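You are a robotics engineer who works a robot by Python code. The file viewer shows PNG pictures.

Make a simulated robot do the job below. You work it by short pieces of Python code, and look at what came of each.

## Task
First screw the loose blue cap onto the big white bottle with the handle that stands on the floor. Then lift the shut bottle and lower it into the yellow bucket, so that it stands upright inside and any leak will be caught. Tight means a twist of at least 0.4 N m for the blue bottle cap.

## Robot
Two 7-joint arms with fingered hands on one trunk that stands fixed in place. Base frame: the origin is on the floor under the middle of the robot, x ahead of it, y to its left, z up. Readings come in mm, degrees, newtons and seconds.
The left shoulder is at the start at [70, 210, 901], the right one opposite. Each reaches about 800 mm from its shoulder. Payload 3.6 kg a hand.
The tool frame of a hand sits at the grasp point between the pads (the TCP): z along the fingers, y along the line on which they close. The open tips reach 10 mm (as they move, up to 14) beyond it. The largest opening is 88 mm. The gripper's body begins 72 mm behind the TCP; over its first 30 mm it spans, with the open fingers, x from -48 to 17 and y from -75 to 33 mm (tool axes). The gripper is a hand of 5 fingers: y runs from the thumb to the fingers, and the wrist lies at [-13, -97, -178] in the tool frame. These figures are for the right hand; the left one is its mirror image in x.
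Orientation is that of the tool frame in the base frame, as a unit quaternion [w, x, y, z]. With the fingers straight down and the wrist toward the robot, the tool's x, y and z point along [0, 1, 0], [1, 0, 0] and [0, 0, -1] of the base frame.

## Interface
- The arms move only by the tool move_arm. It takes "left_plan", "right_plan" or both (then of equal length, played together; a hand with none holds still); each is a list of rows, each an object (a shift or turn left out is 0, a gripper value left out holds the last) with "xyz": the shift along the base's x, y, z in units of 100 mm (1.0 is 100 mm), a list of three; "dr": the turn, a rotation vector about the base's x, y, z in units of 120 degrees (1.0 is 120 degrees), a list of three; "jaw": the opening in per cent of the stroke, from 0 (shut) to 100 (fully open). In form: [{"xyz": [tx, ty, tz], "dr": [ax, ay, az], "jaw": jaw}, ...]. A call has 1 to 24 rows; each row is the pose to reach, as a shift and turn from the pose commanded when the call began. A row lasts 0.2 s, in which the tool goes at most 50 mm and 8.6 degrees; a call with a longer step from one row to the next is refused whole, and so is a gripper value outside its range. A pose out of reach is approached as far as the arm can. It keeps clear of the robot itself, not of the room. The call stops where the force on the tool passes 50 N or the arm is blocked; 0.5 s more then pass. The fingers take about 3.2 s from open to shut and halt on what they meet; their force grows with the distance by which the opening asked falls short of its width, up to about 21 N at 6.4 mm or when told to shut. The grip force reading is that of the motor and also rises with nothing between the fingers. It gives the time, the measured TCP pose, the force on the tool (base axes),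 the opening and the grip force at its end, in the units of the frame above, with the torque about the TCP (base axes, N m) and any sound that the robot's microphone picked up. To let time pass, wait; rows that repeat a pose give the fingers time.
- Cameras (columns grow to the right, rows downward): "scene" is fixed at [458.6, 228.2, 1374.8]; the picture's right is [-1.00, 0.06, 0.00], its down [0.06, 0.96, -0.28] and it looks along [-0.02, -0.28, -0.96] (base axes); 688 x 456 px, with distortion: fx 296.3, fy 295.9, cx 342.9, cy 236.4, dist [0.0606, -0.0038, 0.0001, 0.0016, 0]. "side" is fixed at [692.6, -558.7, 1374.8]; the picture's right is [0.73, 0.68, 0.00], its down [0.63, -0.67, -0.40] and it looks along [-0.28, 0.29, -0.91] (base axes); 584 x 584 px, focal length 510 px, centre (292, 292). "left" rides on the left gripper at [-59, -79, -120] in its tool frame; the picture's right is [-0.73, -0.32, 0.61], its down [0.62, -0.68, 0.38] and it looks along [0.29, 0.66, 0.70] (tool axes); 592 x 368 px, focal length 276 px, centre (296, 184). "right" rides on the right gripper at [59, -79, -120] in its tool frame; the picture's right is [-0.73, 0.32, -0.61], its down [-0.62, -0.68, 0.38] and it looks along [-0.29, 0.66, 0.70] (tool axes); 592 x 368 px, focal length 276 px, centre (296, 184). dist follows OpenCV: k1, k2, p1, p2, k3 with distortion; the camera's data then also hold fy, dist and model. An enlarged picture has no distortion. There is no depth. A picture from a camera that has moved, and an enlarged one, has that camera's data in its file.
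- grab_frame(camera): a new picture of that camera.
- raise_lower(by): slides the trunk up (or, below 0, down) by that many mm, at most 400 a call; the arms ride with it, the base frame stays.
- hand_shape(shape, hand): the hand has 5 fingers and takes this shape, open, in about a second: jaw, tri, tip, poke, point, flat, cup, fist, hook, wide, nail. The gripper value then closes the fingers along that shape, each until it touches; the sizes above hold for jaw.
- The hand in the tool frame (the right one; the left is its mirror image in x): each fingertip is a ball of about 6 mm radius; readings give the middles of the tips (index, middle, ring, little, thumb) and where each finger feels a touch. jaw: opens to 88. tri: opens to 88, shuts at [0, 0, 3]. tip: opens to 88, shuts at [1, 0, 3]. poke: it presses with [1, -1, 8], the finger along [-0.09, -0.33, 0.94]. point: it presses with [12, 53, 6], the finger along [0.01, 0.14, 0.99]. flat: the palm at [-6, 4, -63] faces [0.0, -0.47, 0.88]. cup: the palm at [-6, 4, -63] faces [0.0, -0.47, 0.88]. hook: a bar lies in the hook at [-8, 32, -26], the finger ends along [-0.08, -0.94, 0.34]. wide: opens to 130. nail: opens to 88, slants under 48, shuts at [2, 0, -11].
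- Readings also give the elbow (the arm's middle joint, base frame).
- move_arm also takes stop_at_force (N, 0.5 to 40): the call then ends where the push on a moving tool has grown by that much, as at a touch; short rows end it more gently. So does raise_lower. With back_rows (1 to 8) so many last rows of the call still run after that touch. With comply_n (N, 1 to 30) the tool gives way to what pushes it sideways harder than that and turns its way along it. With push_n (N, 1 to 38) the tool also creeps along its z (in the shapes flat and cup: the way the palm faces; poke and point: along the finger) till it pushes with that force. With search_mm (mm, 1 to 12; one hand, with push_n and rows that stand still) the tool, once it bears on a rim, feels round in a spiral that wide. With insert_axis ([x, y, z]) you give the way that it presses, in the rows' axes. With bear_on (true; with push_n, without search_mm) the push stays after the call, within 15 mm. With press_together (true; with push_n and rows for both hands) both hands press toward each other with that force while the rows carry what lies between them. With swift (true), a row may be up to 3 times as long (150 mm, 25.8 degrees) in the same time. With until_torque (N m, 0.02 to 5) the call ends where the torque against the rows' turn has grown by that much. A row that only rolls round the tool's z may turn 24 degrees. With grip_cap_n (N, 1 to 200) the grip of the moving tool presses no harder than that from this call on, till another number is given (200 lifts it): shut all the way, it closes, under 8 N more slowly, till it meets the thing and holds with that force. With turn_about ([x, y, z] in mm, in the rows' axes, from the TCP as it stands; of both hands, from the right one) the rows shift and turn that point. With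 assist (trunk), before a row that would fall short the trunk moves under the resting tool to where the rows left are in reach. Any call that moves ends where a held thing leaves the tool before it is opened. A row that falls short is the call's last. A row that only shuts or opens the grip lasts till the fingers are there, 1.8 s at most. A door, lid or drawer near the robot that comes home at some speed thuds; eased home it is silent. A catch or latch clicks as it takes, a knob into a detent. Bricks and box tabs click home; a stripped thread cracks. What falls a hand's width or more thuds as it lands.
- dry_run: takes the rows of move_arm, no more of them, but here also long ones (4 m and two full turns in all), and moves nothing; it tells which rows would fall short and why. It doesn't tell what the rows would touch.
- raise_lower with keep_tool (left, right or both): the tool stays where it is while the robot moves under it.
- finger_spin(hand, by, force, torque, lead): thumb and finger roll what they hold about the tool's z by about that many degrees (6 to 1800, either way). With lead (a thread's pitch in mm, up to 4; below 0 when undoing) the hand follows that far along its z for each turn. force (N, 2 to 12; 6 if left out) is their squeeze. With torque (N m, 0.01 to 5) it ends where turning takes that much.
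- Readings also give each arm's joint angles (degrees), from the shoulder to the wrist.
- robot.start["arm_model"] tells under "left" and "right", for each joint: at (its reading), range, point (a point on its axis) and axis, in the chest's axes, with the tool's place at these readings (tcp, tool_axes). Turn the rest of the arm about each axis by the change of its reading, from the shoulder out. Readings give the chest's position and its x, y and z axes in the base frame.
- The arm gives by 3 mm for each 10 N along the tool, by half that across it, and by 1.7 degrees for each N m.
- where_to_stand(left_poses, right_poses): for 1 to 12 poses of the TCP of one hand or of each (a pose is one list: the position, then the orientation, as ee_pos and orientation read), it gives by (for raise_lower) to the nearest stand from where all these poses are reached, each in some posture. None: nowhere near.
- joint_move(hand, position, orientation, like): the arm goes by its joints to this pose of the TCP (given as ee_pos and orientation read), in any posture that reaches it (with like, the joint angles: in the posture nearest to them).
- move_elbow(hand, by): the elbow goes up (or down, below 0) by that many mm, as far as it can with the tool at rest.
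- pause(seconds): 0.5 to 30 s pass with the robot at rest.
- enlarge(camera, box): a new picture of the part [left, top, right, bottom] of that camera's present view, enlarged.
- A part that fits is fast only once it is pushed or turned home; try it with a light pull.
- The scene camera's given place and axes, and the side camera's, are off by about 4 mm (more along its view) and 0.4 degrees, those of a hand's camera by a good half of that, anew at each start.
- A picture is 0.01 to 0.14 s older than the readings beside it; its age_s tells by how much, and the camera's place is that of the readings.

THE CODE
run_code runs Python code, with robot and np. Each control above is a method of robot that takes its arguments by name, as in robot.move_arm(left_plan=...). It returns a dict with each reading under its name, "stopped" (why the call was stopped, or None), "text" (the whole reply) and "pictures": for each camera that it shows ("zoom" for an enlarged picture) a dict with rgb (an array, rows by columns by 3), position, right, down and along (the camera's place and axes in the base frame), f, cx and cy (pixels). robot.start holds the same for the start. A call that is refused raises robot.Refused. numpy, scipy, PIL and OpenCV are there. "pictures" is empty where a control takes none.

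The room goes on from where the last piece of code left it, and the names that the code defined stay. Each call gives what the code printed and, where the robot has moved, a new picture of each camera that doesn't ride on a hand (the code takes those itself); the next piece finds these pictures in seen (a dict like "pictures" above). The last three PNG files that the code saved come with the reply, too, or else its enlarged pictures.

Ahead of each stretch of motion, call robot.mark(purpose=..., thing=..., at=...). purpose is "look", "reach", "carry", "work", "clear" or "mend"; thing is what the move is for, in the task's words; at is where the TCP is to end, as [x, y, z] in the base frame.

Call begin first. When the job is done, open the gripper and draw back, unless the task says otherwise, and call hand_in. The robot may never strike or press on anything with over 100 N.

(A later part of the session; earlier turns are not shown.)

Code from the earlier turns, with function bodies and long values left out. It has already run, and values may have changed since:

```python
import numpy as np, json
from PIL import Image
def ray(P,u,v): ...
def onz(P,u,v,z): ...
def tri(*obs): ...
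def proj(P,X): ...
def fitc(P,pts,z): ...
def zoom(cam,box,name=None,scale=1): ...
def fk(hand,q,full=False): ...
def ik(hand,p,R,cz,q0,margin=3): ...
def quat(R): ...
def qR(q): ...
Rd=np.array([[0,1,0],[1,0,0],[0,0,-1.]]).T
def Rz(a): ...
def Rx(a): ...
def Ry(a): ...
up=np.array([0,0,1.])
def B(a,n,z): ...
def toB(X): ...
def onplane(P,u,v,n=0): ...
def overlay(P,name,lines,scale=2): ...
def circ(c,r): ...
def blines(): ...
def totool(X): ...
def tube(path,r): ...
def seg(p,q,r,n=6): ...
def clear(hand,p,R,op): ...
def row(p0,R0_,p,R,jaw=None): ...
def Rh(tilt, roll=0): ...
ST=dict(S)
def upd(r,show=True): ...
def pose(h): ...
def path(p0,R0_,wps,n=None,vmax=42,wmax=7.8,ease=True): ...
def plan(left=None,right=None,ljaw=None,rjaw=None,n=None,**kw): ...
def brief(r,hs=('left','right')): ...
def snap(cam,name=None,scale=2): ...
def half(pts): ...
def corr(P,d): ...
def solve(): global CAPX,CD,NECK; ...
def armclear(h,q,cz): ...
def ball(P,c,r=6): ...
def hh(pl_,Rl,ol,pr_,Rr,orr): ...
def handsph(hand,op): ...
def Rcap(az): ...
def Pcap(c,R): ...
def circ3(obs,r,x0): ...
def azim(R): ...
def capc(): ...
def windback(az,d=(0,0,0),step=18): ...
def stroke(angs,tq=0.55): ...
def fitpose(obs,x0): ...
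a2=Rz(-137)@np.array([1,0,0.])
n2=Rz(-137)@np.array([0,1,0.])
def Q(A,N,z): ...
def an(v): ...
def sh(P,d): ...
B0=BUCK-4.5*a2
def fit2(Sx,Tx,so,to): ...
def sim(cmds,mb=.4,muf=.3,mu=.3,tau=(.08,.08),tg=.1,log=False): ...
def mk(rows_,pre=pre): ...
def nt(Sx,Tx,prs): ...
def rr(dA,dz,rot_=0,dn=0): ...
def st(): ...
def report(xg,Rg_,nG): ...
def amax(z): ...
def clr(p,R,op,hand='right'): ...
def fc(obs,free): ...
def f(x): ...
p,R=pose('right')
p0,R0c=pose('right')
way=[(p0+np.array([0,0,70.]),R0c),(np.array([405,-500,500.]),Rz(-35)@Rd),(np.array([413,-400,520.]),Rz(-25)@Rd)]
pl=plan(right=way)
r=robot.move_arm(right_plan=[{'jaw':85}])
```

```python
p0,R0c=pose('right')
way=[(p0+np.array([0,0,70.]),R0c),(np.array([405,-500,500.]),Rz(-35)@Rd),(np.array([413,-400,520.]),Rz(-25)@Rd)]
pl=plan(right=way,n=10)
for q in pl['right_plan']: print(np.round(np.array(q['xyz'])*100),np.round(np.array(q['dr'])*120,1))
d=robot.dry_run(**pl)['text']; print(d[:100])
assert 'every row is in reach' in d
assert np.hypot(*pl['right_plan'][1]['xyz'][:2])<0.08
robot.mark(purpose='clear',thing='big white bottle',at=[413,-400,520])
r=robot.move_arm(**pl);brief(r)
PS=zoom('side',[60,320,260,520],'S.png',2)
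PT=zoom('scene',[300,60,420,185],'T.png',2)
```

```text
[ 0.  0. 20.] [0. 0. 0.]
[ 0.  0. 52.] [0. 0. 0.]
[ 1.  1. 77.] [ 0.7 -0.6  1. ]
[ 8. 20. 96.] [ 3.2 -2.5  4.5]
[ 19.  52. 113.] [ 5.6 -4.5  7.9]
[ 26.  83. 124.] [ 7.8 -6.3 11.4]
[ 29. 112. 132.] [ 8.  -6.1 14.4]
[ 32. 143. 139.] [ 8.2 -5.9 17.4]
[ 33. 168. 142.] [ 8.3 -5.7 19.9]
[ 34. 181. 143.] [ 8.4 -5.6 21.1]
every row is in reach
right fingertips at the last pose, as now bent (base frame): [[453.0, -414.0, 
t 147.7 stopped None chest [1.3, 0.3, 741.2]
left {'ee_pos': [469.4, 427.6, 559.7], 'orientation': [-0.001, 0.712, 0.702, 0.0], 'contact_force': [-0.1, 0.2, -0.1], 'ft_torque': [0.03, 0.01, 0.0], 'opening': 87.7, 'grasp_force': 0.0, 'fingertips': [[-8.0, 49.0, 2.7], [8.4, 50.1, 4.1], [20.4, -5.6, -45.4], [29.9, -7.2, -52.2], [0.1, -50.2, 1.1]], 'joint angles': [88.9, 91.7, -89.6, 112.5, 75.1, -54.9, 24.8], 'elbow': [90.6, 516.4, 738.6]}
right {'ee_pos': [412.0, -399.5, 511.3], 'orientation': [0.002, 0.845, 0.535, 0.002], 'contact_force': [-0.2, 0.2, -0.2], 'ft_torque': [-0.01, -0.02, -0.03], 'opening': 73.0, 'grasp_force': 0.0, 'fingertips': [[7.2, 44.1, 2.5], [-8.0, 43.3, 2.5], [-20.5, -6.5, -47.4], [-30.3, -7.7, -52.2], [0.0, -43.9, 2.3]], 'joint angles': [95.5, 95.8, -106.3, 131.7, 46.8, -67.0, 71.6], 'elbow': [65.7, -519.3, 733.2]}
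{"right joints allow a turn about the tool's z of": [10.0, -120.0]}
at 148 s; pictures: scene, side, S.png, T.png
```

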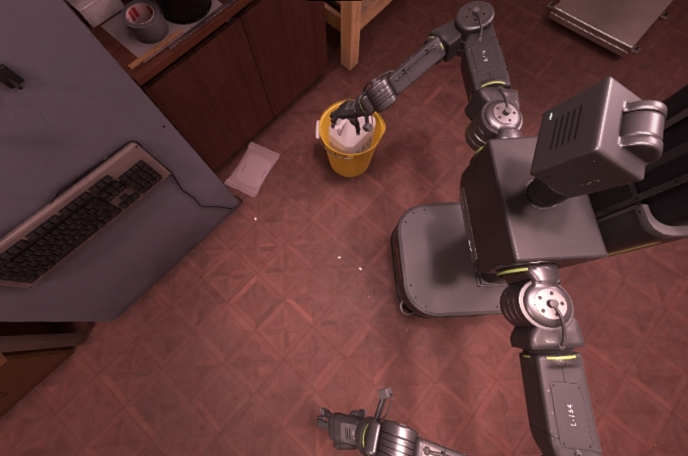

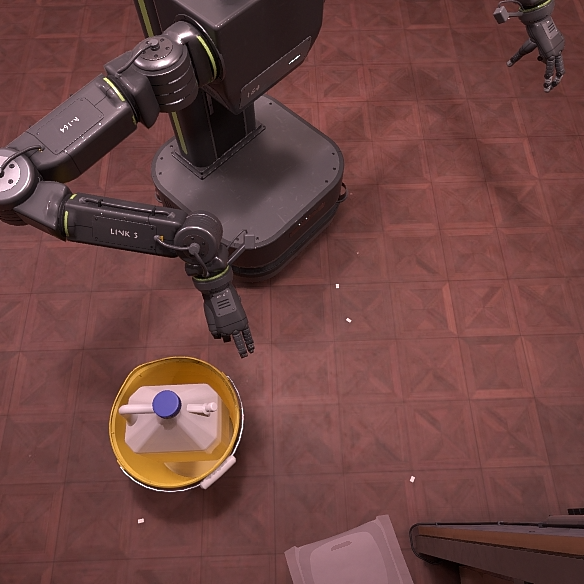

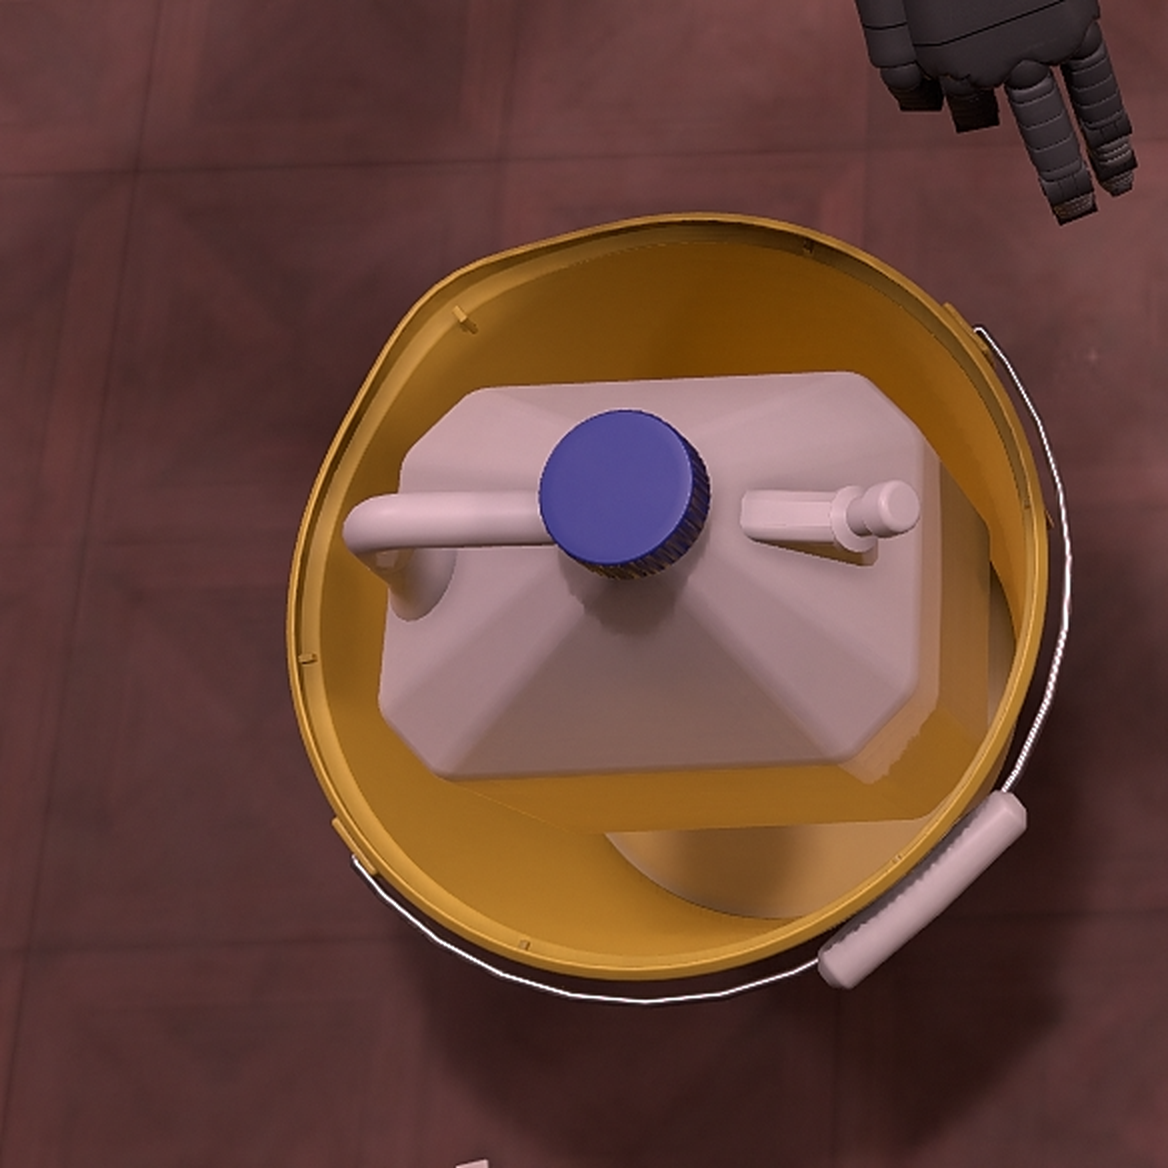

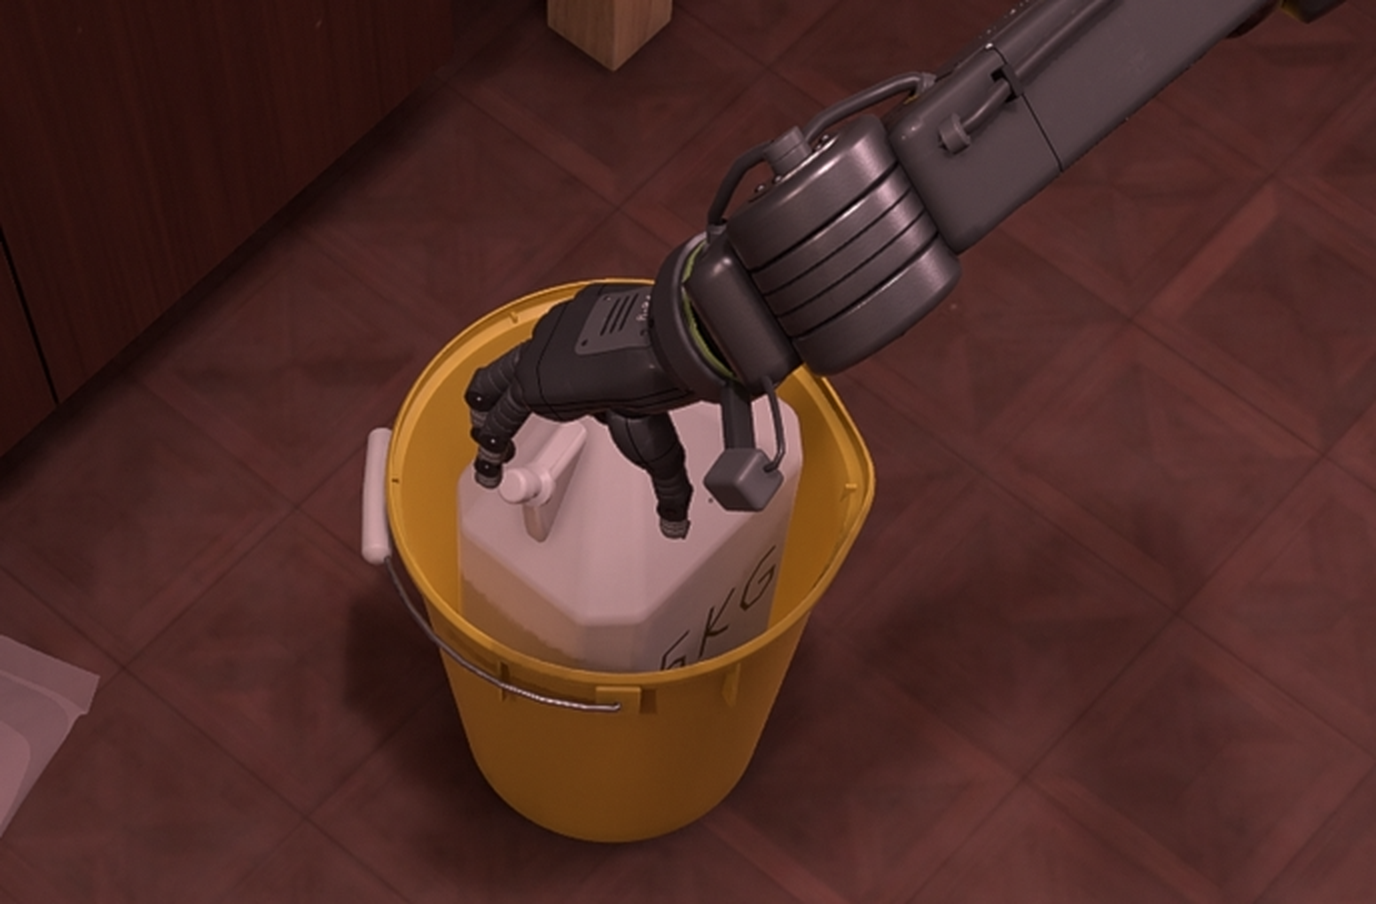

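```python
for cam in ('scene','side'):
    a=robot.start['pictures'][cam]['rgb']; b=robot.grab_frame(camera=cam)['pictures'][cam]['rgb']
    Image.fromarray(np.hstack([a,b])).save(cam+'_cmp.png')
P=robot.grab_frame(camera='right')['pictures']['right']; Image.fromarray(P['rgb']).resize((1184,736)).save('R.png')
```

```text
at 148 s; pictures: scene_cmp.png, side_cmp.png, R.png
```

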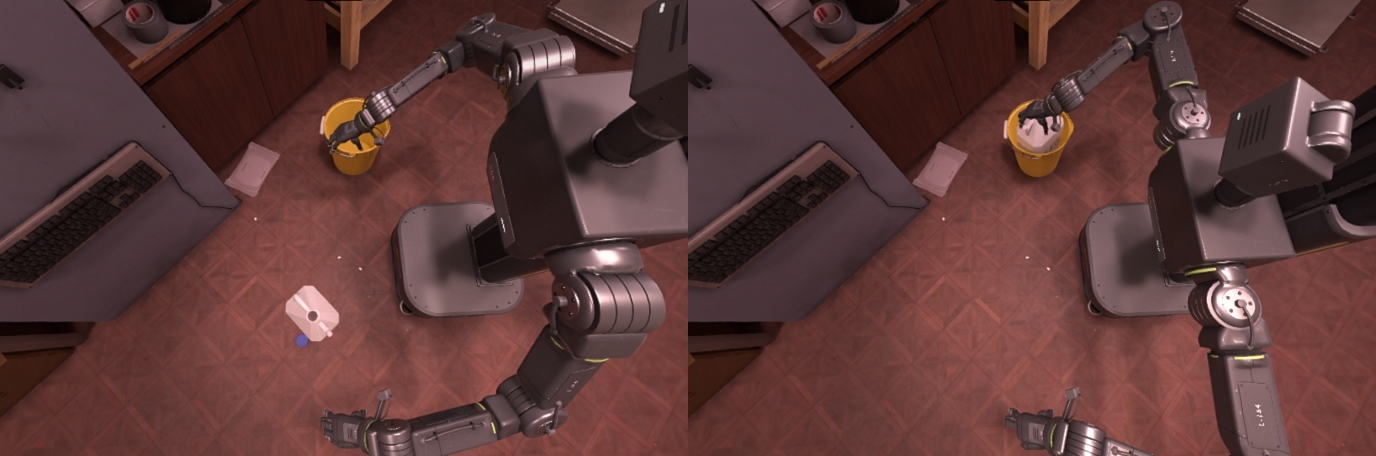

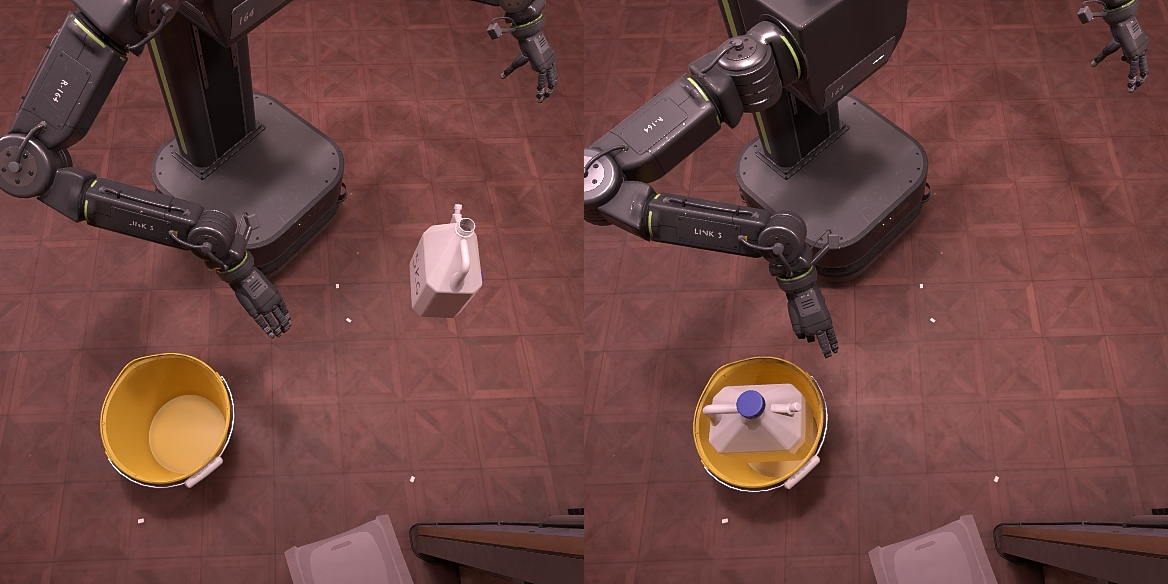

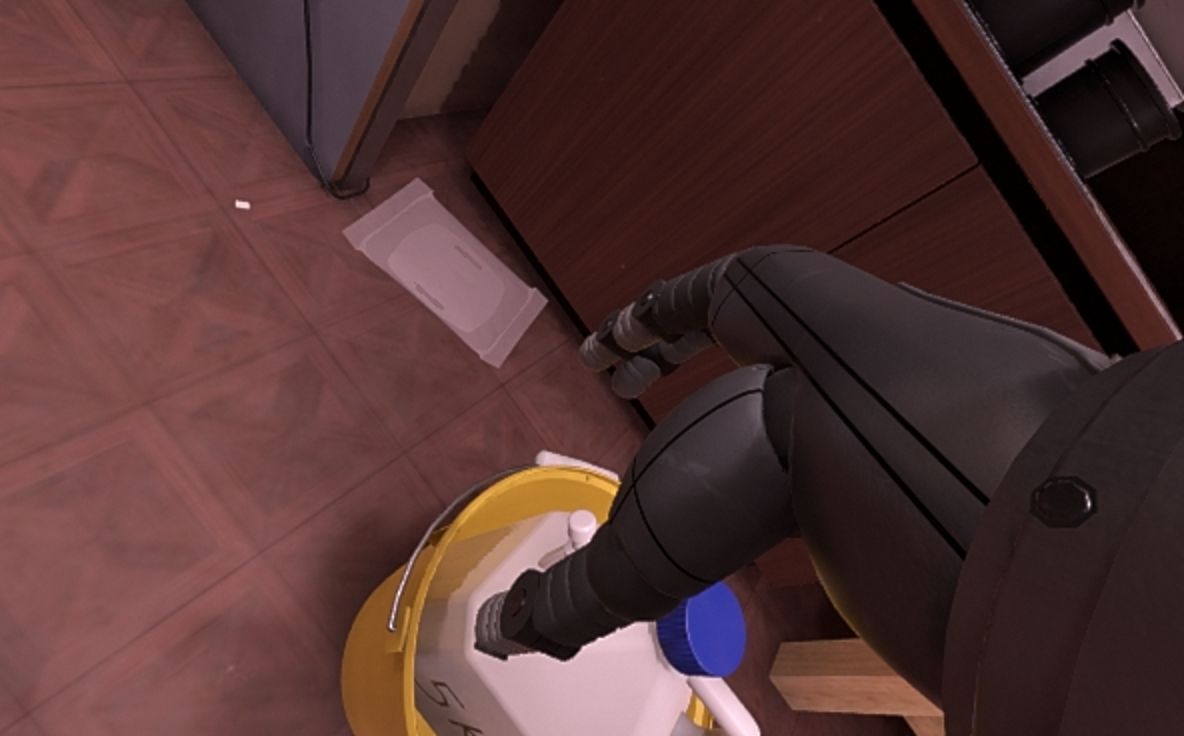

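Request:
hand_in()

```text
Handed in.
```

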